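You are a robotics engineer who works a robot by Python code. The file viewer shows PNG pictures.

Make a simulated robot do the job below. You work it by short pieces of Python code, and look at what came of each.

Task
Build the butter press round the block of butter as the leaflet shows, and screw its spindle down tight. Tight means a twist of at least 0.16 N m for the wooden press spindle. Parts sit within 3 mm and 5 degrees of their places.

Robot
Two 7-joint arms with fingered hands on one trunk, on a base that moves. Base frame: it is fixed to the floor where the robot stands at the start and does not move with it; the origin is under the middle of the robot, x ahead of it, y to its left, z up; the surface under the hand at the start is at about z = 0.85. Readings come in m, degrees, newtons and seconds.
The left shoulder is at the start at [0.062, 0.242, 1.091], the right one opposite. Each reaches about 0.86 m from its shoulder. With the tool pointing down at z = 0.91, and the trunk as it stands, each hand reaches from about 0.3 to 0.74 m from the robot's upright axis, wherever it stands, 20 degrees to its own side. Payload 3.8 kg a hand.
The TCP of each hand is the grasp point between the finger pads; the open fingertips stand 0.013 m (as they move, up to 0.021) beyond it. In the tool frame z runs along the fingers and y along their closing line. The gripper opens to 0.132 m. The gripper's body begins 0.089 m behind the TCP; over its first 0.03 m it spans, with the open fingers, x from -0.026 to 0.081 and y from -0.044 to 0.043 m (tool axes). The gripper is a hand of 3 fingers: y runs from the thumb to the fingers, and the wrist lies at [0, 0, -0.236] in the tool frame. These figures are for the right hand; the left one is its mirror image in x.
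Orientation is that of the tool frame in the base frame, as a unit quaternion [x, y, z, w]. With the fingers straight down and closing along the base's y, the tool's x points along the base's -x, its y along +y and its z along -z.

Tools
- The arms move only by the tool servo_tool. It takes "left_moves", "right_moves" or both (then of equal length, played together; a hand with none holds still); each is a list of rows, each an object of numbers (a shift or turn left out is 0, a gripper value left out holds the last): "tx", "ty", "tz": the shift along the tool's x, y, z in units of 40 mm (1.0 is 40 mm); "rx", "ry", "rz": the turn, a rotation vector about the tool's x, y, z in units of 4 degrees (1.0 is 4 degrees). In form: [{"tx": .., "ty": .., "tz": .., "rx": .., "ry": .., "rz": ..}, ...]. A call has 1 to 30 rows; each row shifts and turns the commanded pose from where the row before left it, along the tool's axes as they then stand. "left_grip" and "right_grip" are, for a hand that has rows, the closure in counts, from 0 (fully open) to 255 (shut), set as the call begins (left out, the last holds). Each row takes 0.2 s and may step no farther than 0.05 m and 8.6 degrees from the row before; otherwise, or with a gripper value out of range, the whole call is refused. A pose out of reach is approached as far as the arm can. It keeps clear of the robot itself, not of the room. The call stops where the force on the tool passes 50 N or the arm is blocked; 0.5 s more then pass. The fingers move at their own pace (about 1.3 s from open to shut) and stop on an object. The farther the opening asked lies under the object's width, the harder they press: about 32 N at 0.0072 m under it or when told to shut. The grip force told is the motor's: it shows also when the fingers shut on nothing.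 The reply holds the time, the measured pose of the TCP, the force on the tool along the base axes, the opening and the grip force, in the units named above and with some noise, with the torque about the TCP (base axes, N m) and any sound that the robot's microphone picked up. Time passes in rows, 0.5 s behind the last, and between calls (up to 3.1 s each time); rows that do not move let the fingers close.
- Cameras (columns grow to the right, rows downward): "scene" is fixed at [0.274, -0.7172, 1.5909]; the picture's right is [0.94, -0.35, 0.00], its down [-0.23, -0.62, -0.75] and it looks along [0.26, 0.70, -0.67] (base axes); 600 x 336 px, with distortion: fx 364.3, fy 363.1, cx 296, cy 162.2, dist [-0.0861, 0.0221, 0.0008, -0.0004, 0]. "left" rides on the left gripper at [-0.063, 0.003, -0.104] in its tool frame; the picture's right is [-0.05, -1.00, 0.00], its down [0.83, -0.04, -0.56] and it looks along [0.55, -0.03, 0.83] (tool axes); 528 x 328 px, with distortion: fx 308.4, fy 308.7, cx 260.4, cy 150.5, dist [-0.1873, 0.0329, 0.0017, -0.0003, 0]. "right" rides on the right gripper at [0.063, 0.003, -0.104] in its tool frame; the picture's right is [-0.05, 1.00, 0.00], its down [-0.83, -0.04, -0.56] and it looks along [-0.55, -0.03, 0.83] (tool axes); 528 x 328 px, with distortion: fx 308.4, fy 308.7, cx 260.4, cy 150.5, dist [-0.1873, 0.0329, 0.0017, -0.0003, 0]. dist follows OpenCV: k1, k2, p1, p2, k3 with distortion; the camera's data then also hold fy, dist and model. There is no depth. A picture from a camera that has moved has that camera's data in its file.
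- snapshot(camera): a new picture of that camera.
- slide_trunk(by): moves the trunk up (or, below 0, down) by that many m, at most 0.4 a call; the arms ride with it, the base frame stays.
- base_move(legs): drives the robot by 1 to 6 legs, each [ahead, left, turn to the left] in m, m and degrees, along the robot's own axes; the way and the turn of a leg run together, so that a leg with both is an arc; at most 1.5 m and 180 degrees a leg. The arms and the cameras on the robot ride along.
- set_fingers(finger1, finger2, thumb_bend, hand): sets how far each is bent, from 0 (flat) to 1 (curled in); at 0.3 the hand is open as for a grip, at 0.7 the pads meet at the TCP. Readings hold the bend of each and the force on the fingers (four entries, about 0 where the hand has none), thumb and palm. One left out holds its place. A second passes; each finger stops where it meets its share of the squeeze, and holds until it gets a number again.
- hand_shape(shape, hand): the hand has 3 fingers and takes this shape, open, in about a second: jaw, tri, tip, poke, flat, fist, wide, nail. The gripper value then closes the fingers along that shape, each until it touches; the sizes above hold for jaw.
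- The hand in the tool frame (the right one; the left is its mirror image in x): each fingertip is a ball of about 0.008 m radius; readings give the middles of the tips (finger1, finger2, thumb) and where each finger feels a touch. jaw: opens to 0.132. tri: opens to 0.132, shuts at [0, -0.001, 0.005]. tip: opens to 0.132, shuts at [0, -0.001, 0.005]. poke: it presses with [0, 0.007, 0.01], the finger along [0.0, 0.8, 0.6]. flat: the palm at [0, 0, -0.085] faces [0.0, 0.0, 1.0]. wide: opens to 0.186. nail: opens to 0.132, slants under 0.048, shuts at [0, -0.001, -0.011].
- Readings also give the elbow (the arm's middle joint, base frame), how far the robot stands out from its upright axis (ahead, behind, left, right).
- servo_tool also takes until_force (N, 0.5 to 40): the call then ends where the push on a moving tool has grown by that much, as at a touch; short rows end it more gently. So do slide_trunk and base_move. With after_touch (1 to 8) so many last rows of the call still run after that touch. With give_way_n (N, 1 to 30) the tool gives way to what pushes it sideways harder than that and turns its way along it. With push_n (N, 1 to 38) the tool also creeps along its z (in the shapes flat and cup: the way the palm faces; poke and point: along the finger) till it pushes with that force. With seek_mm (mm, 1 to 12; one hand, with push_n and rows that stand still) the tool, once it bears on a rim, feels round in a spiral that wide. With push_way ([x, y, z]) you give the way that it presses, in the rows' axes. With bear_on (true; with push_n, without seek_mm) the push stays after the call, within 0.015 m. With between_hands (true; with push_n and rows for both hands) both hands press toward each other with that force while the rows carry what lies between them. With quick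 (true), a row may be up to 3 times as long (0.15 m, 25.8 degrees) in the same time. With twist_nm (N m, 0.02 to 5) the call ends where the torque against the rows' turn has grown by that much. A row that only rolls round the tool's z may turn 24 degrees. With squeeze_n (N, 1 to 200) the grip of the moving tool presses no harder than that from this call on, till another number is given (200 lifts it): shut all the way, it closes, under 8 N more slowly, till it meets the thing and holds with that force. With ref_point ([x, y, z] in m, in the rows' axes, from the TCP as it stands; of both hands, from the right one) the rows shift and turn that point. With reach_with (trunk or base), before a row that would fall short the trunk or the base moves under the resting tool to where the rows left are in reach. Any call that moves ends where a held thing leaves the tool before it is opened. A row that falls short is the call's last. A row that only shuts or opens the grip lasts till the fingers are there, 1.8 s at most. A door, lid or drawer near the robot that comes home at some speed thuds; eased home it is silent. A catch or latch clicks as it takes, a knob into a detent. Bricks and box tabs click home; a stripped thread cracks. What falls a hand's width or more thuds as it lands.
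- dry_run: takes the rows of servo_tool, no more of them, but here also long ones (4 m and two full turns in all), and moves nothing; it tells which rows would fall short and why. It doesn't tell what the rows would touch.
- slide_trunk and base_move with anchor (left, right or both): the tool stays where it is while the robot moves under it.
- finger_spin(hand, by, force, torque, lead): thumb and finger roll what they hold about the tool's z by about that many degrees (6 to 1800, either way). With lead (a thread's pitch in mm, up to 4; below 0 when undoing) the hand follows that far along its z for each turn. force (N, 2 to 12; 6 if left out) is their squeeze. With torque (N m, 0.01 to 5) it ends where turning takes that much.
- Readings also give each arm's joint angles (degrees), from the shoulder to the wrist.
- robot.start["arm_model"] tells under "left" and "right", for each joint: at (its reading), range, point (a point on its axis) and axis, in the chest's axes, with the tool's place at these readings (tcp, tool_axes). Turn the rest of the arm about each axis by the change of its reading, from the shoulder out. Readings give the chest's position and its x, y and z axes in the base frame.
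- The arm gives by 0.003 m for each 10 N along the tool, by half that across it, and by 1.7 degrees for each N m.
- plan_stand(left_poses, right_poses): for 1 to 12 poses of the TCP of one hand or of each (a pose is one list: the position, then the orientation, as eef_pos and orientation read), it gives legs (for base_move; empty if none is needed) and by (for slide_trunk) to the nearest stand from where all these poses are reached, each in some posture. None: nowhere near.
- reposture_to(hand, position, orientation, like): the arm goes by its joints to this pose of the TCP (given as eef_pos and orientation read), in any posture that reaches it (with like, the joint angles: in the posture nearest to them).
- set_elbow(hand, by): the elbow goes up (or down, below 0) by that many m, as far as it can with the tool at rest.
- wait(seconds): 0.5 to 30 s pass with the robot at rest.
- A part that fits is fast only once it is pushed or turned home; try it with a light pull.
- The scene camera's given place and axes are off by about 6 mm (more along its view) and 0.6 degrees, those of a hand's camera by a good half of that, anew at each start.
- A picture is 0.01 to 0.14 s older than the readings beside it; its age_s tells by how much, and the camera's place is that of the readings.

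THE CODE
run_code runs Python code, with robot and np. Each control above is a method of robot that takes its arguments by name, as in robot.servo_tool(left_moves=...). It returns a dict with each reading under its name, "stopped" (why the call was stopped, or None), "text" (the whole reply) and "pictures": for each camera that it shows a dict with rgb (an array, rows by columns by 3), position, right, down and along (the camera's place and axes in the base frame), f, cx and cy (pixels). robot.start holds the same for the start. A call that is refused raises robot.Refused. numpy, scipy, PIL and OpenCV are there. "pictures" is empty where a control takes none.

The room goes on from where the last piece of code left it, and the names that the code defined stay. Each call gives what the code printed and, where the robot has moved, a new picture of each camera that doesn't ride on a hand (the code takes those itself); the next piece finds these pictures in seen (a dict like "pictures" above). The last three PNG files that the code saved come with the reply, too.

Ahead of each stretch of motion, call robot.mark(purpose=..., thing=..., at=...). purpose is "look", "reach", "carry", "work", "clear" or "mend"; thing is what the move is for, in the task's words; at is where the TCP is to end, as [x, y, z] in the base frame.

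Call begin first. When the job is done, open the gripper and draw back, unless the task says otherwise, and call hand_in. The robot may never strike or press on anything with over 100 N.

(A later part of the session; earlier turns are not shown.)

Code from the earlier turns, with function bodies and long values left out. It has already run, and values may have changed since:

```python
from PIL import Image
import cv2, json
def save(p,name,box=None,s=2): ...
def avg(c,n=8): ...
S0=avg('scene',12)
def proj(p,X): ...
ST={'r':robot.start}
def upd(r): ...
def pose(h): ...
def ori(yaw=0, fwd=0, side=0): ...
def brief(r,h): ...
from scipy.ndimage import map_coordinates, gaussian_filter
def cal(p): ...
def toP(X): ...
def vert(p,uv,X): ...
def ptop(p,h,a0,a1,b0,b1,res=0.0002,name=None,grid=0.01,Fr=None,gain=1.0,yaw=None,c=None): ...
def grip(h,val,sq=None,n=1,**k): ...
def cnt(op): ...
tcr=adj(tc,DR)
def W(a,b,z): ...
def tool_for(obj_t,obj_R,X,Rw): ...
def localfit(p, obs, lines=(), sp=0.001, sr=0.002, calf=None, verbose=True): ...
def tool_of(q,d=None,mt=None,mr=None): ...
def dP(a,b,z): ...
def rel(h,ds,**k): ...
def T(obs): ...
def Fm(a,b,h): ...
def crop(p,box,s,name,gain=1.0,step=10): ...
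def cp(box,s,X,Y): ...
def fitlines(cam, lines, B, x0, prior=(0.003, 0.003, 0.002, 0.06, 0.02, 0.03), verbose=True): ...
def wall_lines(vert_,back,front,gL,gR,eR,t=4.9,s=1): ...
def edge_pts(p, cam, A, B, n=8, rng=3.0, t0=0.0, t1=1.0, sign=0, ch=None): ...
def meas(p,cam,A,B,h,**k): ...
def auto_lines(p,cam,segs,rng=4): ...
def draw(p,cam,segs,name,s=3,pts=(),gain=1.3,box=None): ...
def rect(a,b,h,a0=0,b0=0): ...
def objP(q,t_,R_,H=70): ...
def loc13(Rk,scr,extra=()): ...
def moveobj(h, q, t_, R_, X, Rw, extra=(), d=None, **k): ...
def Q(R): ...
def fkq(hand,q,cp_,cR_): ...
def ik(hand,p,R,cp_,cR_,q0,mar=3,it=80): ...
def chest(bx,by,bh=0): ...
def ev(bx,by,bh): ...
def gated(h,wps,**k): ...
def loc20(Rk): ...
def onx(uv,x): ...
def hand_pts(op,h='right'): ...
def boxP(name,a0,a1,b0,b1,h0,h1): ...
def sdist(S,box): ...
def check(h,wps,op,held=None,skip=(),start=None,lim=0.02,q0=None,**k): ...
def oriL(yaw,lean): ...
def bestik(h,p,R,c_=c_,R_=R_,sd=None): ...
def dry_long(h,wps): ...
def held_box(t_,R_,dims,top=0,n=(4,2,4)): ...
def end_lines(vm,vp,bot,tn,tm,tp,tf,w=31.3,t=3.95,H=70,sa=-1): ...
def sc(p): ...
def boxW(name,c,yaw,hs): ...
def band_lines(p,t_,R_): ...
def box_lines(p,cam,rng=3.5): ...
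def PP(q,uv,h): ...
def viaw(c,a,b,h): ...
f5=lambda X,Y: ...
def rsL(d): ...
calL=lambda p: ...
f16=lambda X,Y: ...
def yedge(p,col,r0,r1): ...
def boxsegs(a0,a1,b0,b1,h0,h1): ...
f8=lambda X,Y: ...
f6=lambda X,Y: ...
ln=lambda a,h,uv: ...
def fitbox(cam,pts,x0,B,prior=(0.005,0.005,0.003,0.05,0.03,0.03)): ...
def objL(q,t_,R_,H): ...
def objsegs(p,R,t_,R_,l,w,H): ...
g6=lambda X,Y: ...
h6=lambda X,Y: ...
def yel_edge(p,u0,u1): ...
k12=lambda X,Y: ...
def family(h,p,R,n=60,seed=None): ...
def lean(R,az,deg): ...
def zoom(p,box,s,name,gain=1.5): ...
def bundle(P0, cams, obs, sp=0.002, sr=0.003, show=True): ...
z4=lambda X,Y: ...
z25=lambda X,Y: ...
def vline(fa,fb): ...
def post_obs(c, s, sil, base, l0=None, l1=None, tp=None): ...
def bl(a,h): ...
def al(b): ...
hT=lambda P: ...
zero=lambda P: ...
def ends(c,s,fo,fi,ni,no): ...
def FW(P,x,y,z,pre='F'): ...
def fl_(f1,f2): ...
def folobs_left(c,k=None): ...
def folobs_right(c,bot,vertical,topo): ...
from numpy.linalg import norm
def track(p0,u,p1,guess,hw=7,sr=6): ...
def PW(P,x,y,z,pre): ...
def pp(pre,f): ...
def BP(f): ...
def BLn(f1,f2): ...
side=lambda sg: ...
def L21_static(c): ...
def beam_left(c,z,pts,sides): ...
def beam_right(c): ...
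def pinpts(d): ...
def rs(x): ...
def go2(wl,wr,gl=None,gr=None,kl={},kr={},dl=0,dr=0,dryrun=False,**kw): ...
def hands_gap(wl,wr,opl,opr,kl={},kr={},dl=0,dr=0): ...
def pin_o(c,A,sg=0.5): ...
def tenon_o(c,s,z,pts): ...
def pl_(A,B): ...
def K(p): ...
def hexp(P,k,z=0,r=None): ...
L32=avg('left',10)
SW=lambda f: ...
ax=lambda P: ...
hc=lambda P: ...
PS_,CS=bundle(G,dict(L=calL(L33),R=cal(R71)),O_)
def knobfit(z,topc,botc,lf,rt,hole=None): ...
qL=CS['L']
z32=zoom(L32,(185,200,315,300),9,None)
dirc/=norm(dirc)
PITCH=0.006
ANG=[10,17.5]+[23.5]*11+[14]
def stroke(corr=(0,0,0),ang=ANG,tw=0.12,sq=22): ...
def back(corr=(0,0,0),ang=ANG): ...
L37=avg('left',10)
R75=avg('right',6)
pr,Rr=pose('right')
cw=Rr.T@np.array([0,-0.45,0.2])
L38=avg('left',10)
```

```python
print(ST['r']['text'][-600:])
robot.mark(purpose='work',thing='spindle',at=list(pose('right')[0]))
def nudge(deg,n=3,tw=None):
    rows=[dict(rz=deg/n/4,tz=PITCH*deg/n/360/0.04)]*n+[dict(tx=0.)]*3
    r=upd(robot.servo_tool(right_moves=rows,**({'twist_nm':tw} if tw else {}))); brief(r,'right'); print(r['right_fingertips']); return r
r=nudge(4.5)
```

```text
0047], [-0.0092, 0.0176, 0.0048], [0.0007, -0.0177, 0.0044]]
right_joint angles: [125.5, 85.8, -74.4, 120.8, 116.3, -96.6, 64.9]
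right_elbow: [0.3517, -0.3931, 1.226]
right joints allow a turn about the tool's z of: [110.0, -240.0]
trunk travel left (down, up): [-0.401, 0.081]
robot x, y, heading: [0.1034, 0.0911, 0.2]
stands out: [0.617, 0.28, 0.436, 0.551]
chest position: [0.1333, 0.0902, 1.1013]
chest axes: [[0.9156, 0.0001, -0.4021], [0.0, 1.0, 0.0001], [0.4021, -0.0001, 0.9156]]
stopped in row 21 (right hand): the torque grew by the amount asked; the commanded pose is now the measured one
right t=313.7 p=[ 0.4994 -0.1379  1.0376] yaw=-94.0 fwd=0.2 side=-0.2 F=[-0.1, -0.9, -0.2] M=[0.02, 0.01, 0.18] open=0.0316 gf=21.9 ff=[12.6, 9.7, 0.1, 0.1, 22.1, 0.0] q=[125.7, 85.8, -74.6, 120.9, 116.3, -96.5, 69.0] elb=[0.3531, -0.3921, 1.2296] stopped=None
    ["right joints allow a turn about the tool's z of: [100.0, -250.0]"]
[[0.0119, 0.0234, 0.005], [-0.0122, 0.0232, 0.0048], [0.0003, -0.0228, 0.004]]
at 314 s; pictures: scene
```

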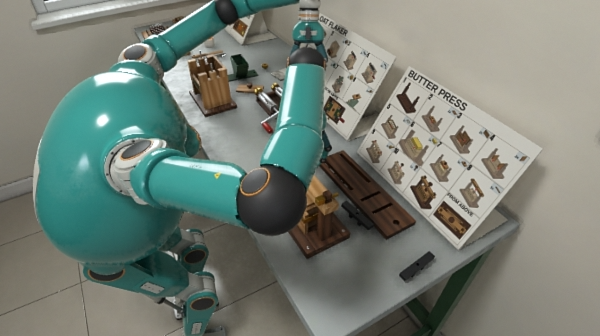

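```python
Ra=avg('right',8)
r=nudge(5)
Rb=avg('right',8)
def knobrot(A,B):
    def patch(p):
        g=np.arange(-0.015,0.015,0.0002); X,Y=np.meshgrid(g,g); P=np.c_[X.ravel(),Y.ravel(),np.full(X.size,-0.001)]; u=proj(tcr,P)
        im=map_coordinates(p['rgb'].astype(float).mean(2),[u[:,1],u[:,0]],order=1).reshape(X.shape); return (im-gaussian_filter(im,25)).astype(np.float32)
    a,b=patch(A),patch(B); W=np.eye(2,3,dtype=np.float32)
    cc_,W=cv2.findTransformECC(a,b,W,cv2.MOTION_EUCLIDEAN,(3,200,1e-6),None,5); return np.degrees(np.arctan2(W[1,0],W[0,0])).round(2),round(cc_,3)
print('knob turned in the hand by',knobrot(Ra,Rb))
Image.fromarray(np.hstack([cv2.resize(p['rgb'][60:210,190:340],None,fx=4,fy=4,interpolation=cv2.INTER_CUBIC) for p in (Ra,Rb)])).save('a.png')
```

```text
right t=315.0 p=[ 0.4994 -0.1378  1.0375] yaw=-98.6 fwd=0.0 side=-0.2 F=[-1.7, -1.1, -0.5] M=[0.01, 0.05, 0.25] open=0.0316 gf=21.4 ff=[12.1, 9.8, 0.0, 0.1, 23.0, 0.1] q=[125.8, 85.7, -74.8, 120.8, 116.4, -96.5, 73.5] elb=[0.3534, -0.392, 1.2274] stopped=None
    ["right joints allow a turn about the tool's z of: [100.0, -250.0]"]
[[0.0119, 0.0234, 0.005], [-0.0122, 0.0232, 0.0048], [0.0003, -0.0228, 0.004]]
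knob turned in the hand by (np.float32(0.34), 0.944)
at 315 s; pictures: scene, a.png
```

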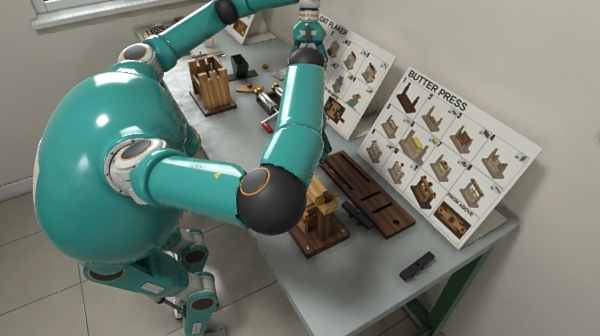

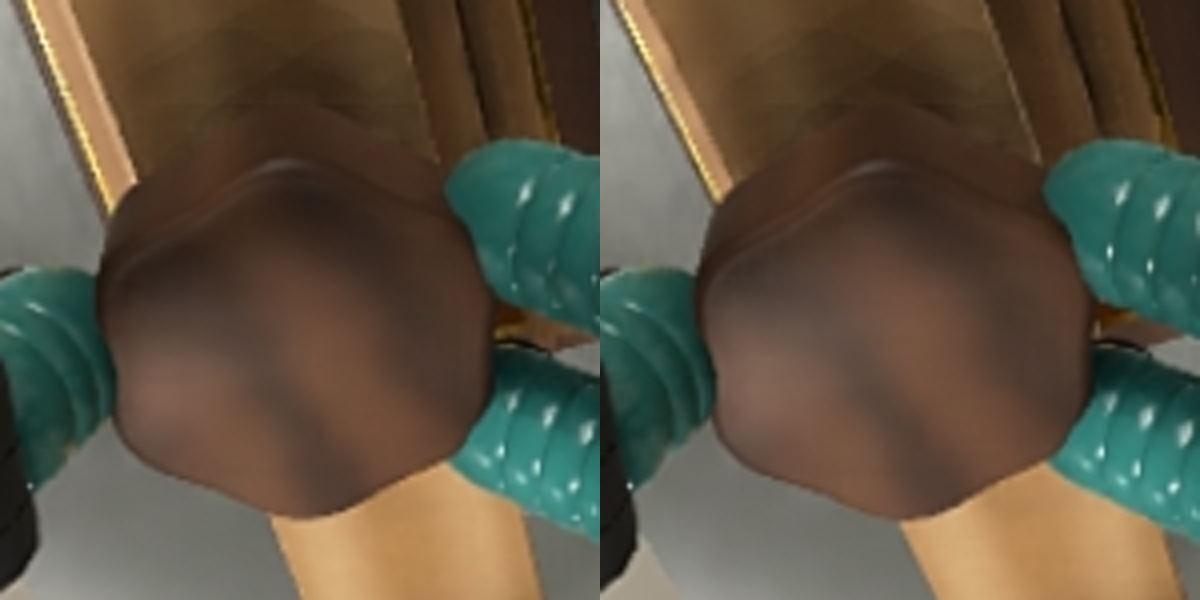

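```python
for i in range(2):
    r=upd(robot.wait(seconds=0.5)); print(r['right_moment'],r['right_ft_force'],r['text'].split('\n')[-1])
```

```text
[0.01, 0.01, 0.27] [-2.6, -2.0, 0.5] chest axes: [[0.9157, 0.0, -0.4018], [0.0, 1.0, 0.0002], [0.4018, -0.0002, 0.9157]]
[0.0, 0.0, 0.24] [-2.1, -1.9, 0.2] chest axes: [[0.9157, 0.0, -0.4018], [0.0, 1.0, 0.0002], [0.4018, -0.0002, 0.9157]]
at 316 s; pictures: scene
```

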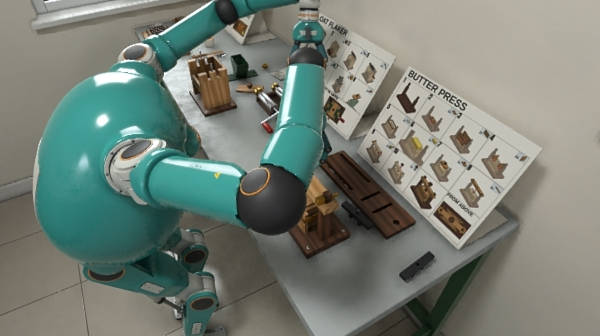

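```python
La=avg('left',10)
robot.mark(purpose='clear',thing='spindle',at=list(Fm(-70,-150,235)))
r=grip('right',cnt(0.07))
Lb=avg('left',10)
pr,Rr=pose('right')
wr=[(pr+[0,0,0.04],Rr),(Fm(-25,-55,232),ori(-50)),(Fm(-70,-150,235),ori(35))]
check('right',wr,0.07,lim=0.03)
gated('right',wr,v=0.02,w=8,blend=0.015,grip=cnt(0.11))
L39=avg('left',10); R76=avg('right',10); save(R76,'a.png',s=2.5); zL=zoom(L39,(185,120,330,310),5,'b.png',gain=1.4)
Image.fromarray(np.hstack([cv2.resize(p['rgb'][255:305,225:285],None,fx=8,fy=8,interpolation=cv2.INTER_CUBIC) for p in (La,Lb,L39)])).save('c.png')
```

```text
right t=317.4 p=[ 0.5007 -0.137   1.0378] yaw=-99.0 fwd=0.1 side=-0.2 F=[0.1, -0.1, -0.4] M=[-0.02, 0.01, -0.02] open=0.0691 gf=0.0 ff=[0.0, 0.1, 0.0, 0.0, 0.0, 0.0] q=[125.8, 85.6, -74.8, 120.7, 116.3, -96.4, 73.9] elb=[0.3509, -0.3925, 1.2252] stopped=None
    ["right joints allow a turn about the tool's z of: [100.0, -250.0]"]
   tips [[0.0116, 0.0431, 0.0055], [-0.0125, 0.0426, 0.0049], [0.0, -0.0442, 0.0037]]
ik err 0.2 q [ 120.  109.  -63.  113.  120. -113.  -86.] | 
21 every row is in reach
right fingertips at the last pose, as now bent (base frame): [[0.421, -0.268, 1.102], [0.441, -0.254, 1.103], [0.48, -0.333, 1.104]]
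right t=321.9 p=[ 0.4553 -0.2964  1.1062] yaw=34.8 fwd=0.1 side=-0.0 F=[-0.2, -0.2, 0.0] M=[0.0, -0.03, -0.05] open=0.1084 gf=0.0 ff=[0.0, 0.0, 0.0, 0.0, 0.1, 0.0] q=[114.3, 109.3, -56.7, 113.4, 119.8, -112.3, -85.7] elb=[0.2294, -0.4482, 1.214] stopped=None
    ["right joints allow a turn about the tool's z of: [250.0, -80.0]"]
at 322 s; pictures: scene, a.png, b.png, c.png
```

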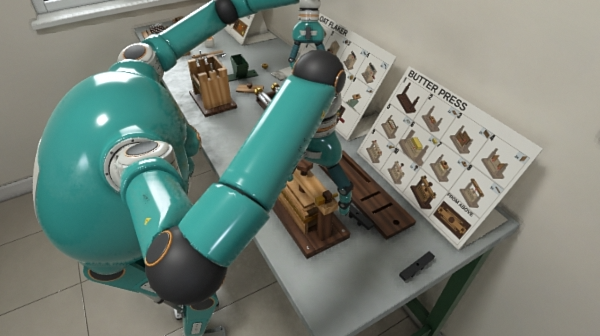

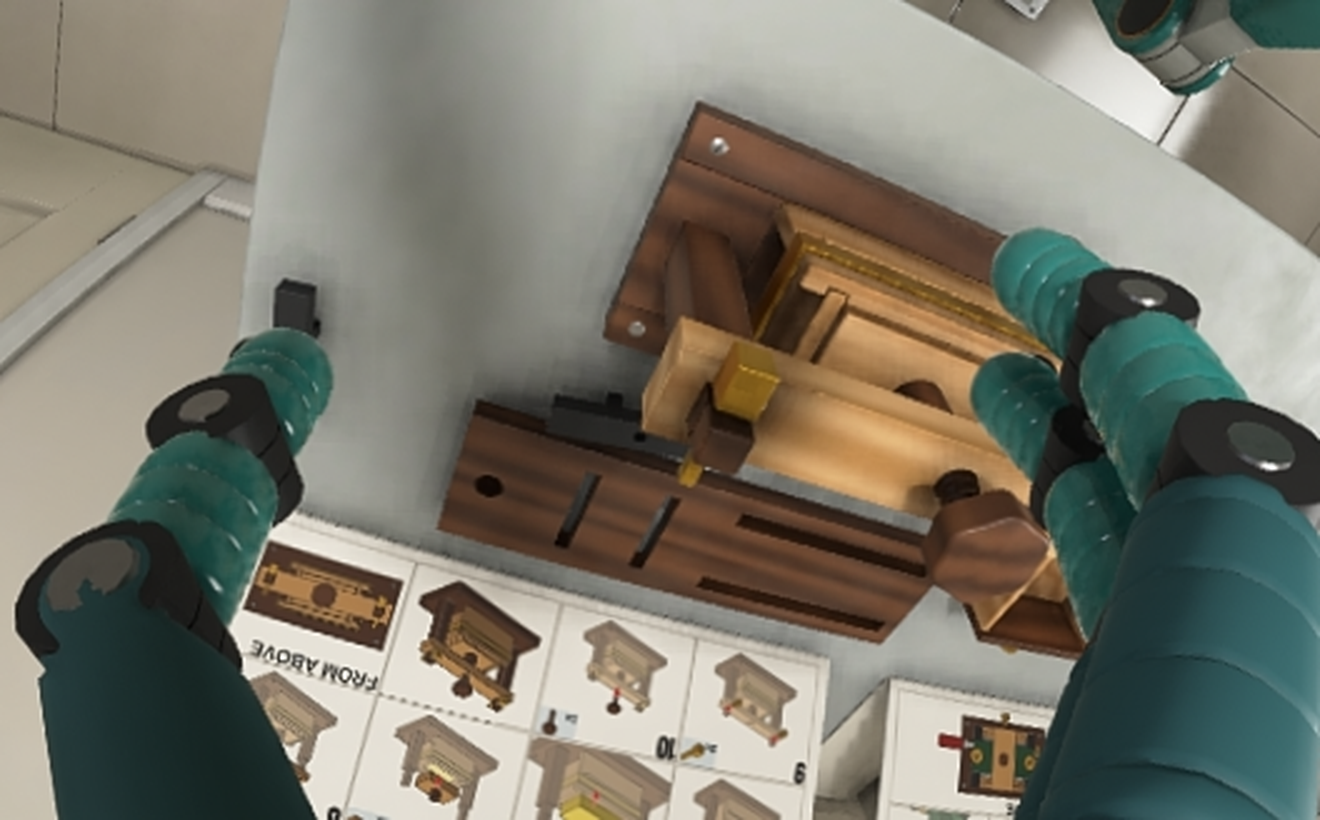

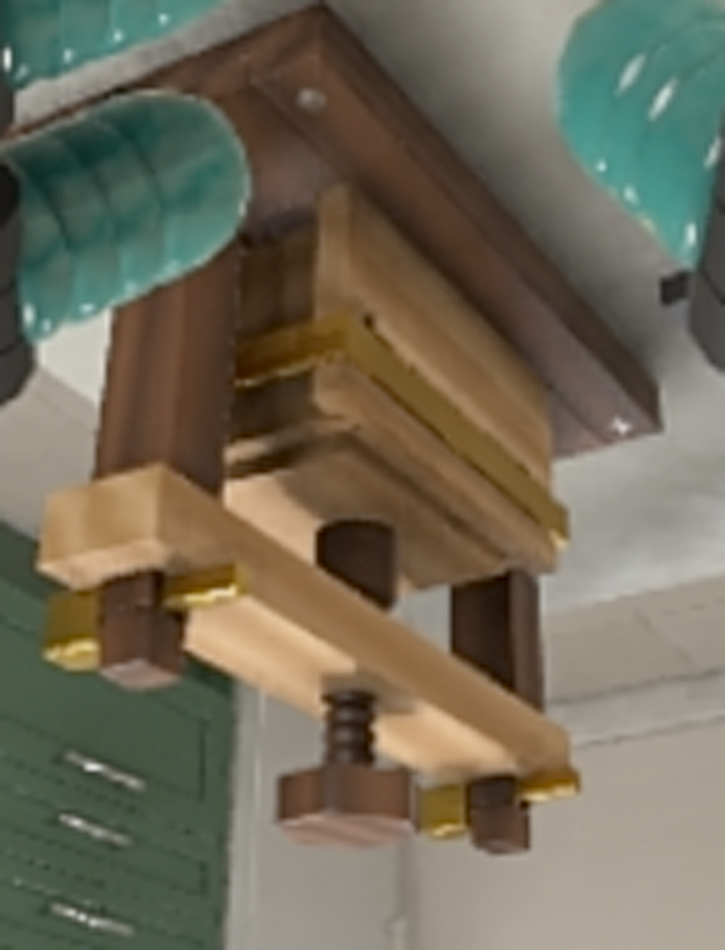

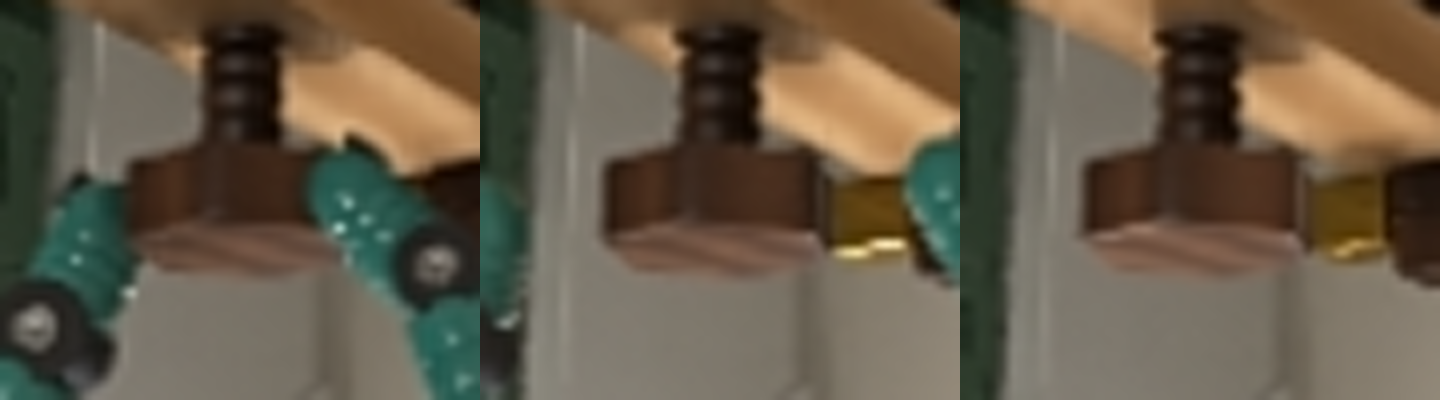

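```python
q76=localfit(R76,[(Fm(-50,-107.8,0.6),z25(719,146)),(Fm(50,-107.8,0.6),z25(637,328)),(Fm(-61.1,-120.7,0),z25(698,104)),(Fm(61.1,-120.7,0),z25(603,337))],sp=0.0015)
SEG=boxsegs(-41.3,41.3,-72.8,72.8,46,60)+boxsegs(-18,18,-117.4,117.4,108.2,127.8)
for sg in (1,-1): SEG+=boxsegs(-25.1,-7.7,sg*96.75-6.8,sg*96.75+6.8,127.8,142.7)+boxsegs(-7.7,31,sg*96.75-2.8,sg*96.75+2.8,127.8,134)
draw(R76,q76,SEG,'a.png',s=6,box=(235,60,440,250),gain=1.5)
draw(L39,CS['L'],SEG,'b.png',s=8,box=(185,165,315,305),gain=1.5)
Sn=avg('scene',8); Image.fromarray(np.vstack([cv2.resize(p['rgb'][0:320,130:520],None,fx=2.2,fy=2.2,interpolation=cv2.INTER_CUBIC) for p in (S0,Sn)])).save('c.png')
```

```text
cam shift (press axes, mm) [ 2.4   1.37 -0.67] rot [-0.04 -0.    0.03] res [-0.3  0.  -0.7 -0.2  1.4  3.2  0.2 -0.2]
at 322 s; pictures: a.png, b.png, c.png
```

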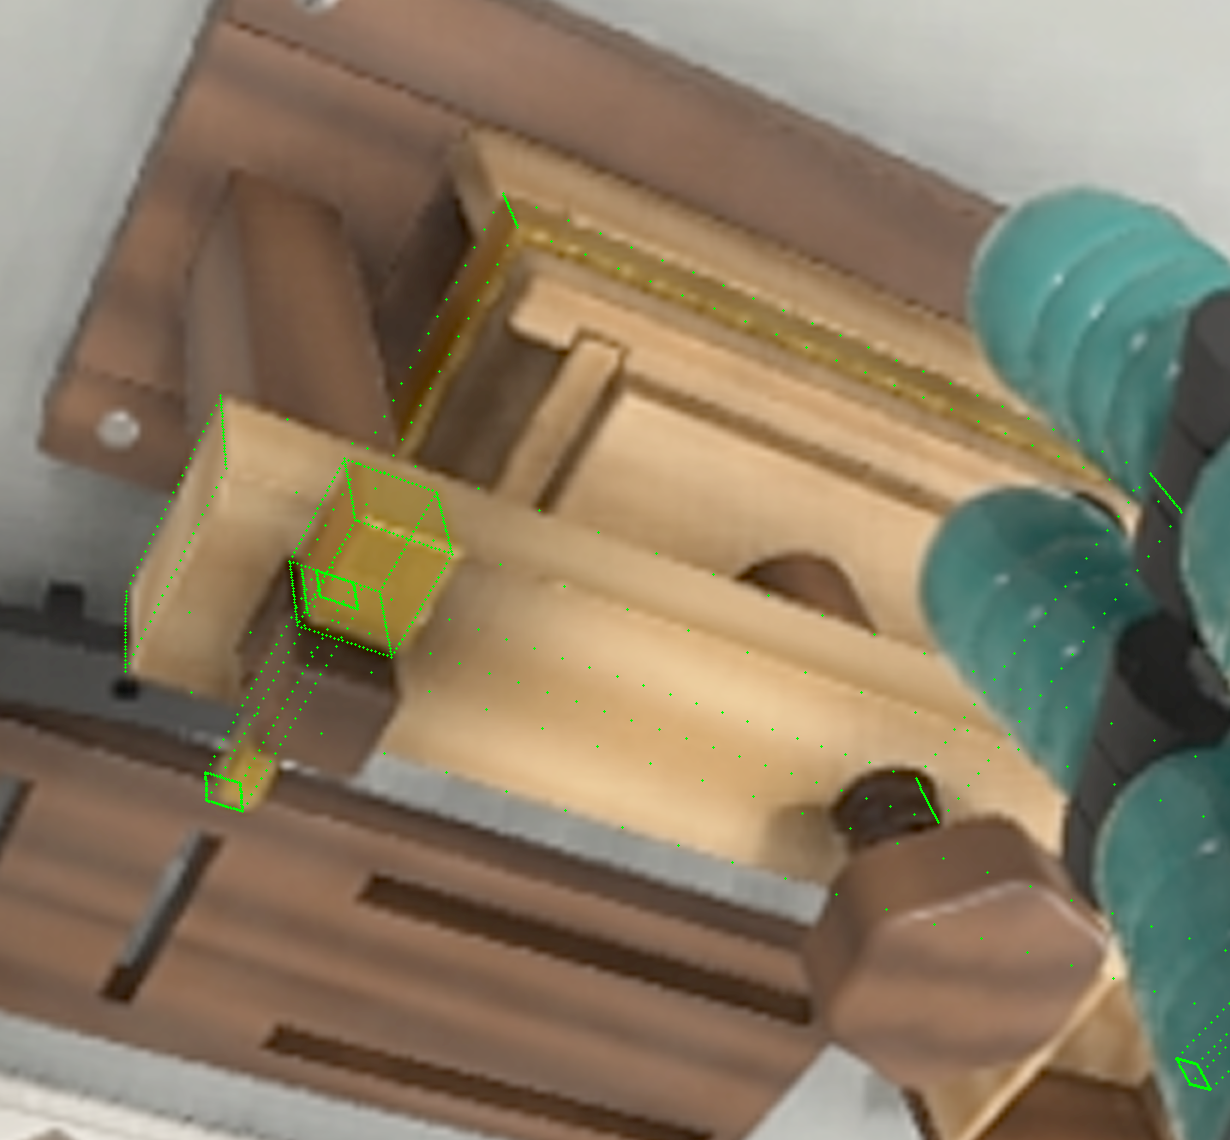

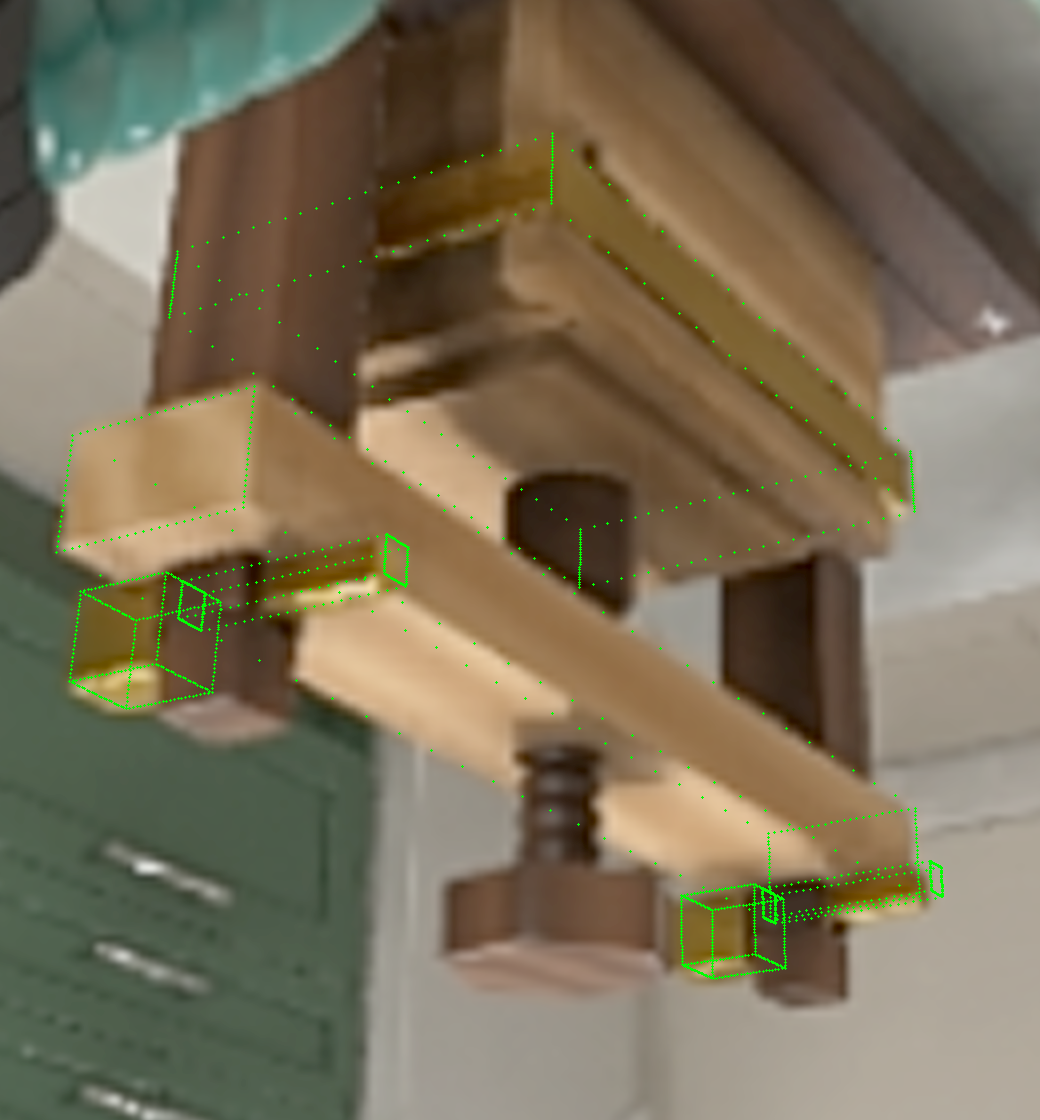

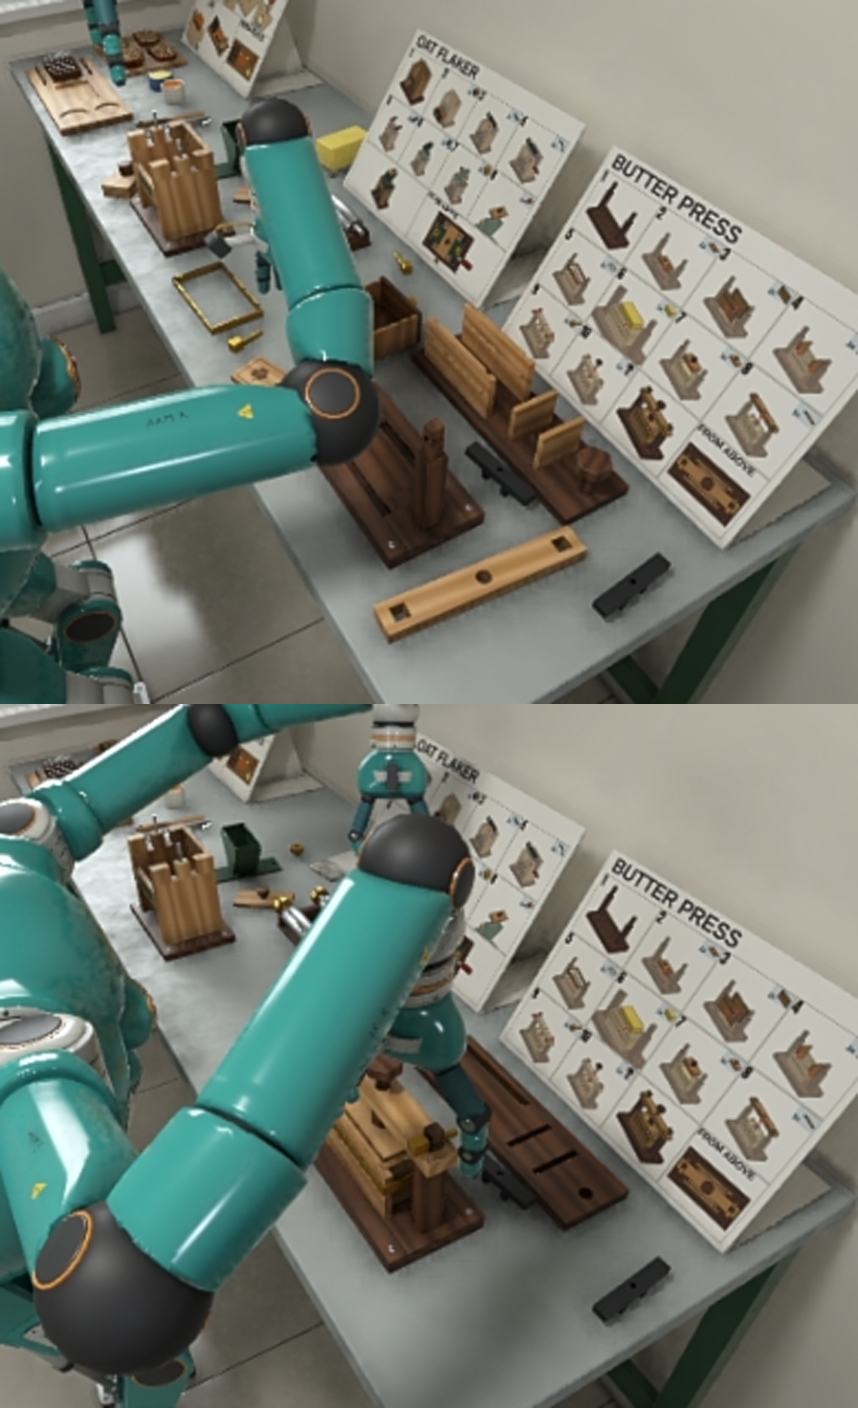

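```python
c75=cal(R75)
a=ptop(c75,0.134,-0.04,0.04,0.075,0.12,res=0.0001,gain=1.5,grid=0.005); b=ptop(c75,0.134,-0.04,0.04,-0.12,-0.075,res=0.0001,gain=1.5,grid=0.005); c_2=ptop(q76,0.134,-0.04,0.04,-0.12,-0.075,res=0.0001,gain=1.5,grid=0.005)
Image.fromarray(np.hstack([a,b,c_2])).save('a.png')
print(ST['r']['left_opening'],ST['r']['right_opening'])
```

```text
0.0248 0.1084
at 322 s; pictures: a.png
```

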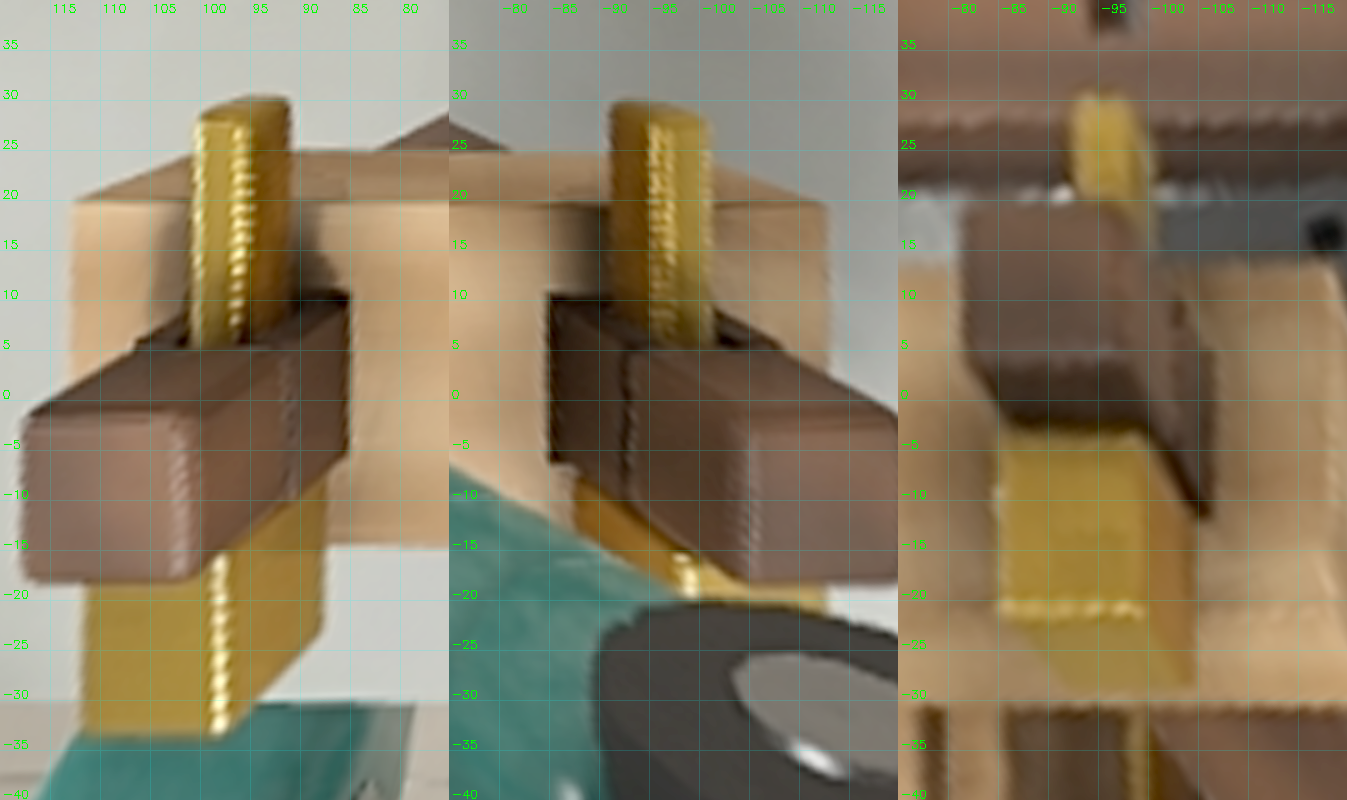

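```python
robot.mark(purpose='clear',thing='butter press',at=list(pose('left')[0]))
r=grip('left',cnt(0.11))
L40=avg('left',6); save(L40,'a.png',s=2)
```

```text
left t=323.3 p=[0.6339 0.1863 1.0714] yaw=66.2 fwd=-18.1 side=-0.3 F=[0.2, -0.5, 0.9] M=[0.02, 0.01, 0.0] open=0.109 gf=0.1 ff=[0.1, 0.1, 0.0, 0.0, 0.0, 0.0] q=[119.5, 56.0, -64.7, 77.4, -63.5, 99.0, 31.2] elb=[0.461, 0.4539, 1.1953] stopped=None
    ["left joints allow a turn about the tool's z of: [200.0, -150.0]"]
   tips [[-0.0123, 0.0623, 0.006], [0.0111, 0.0623, 0.0052], [-0.0005, -0.0637, 0.0047]]
at 323 s; pictures: scene, a.png
```

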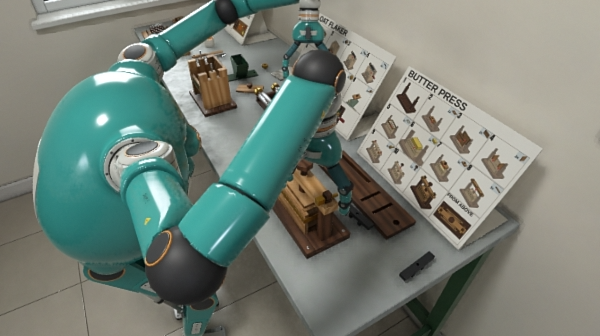

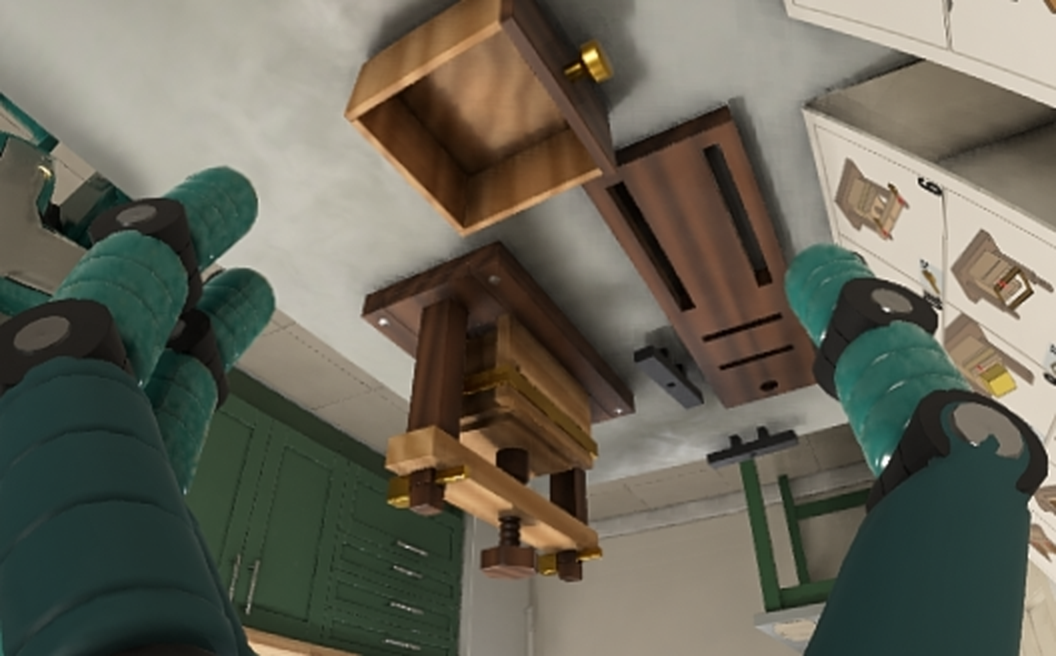

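Request:
hand_in()

```text
Handed in.
```

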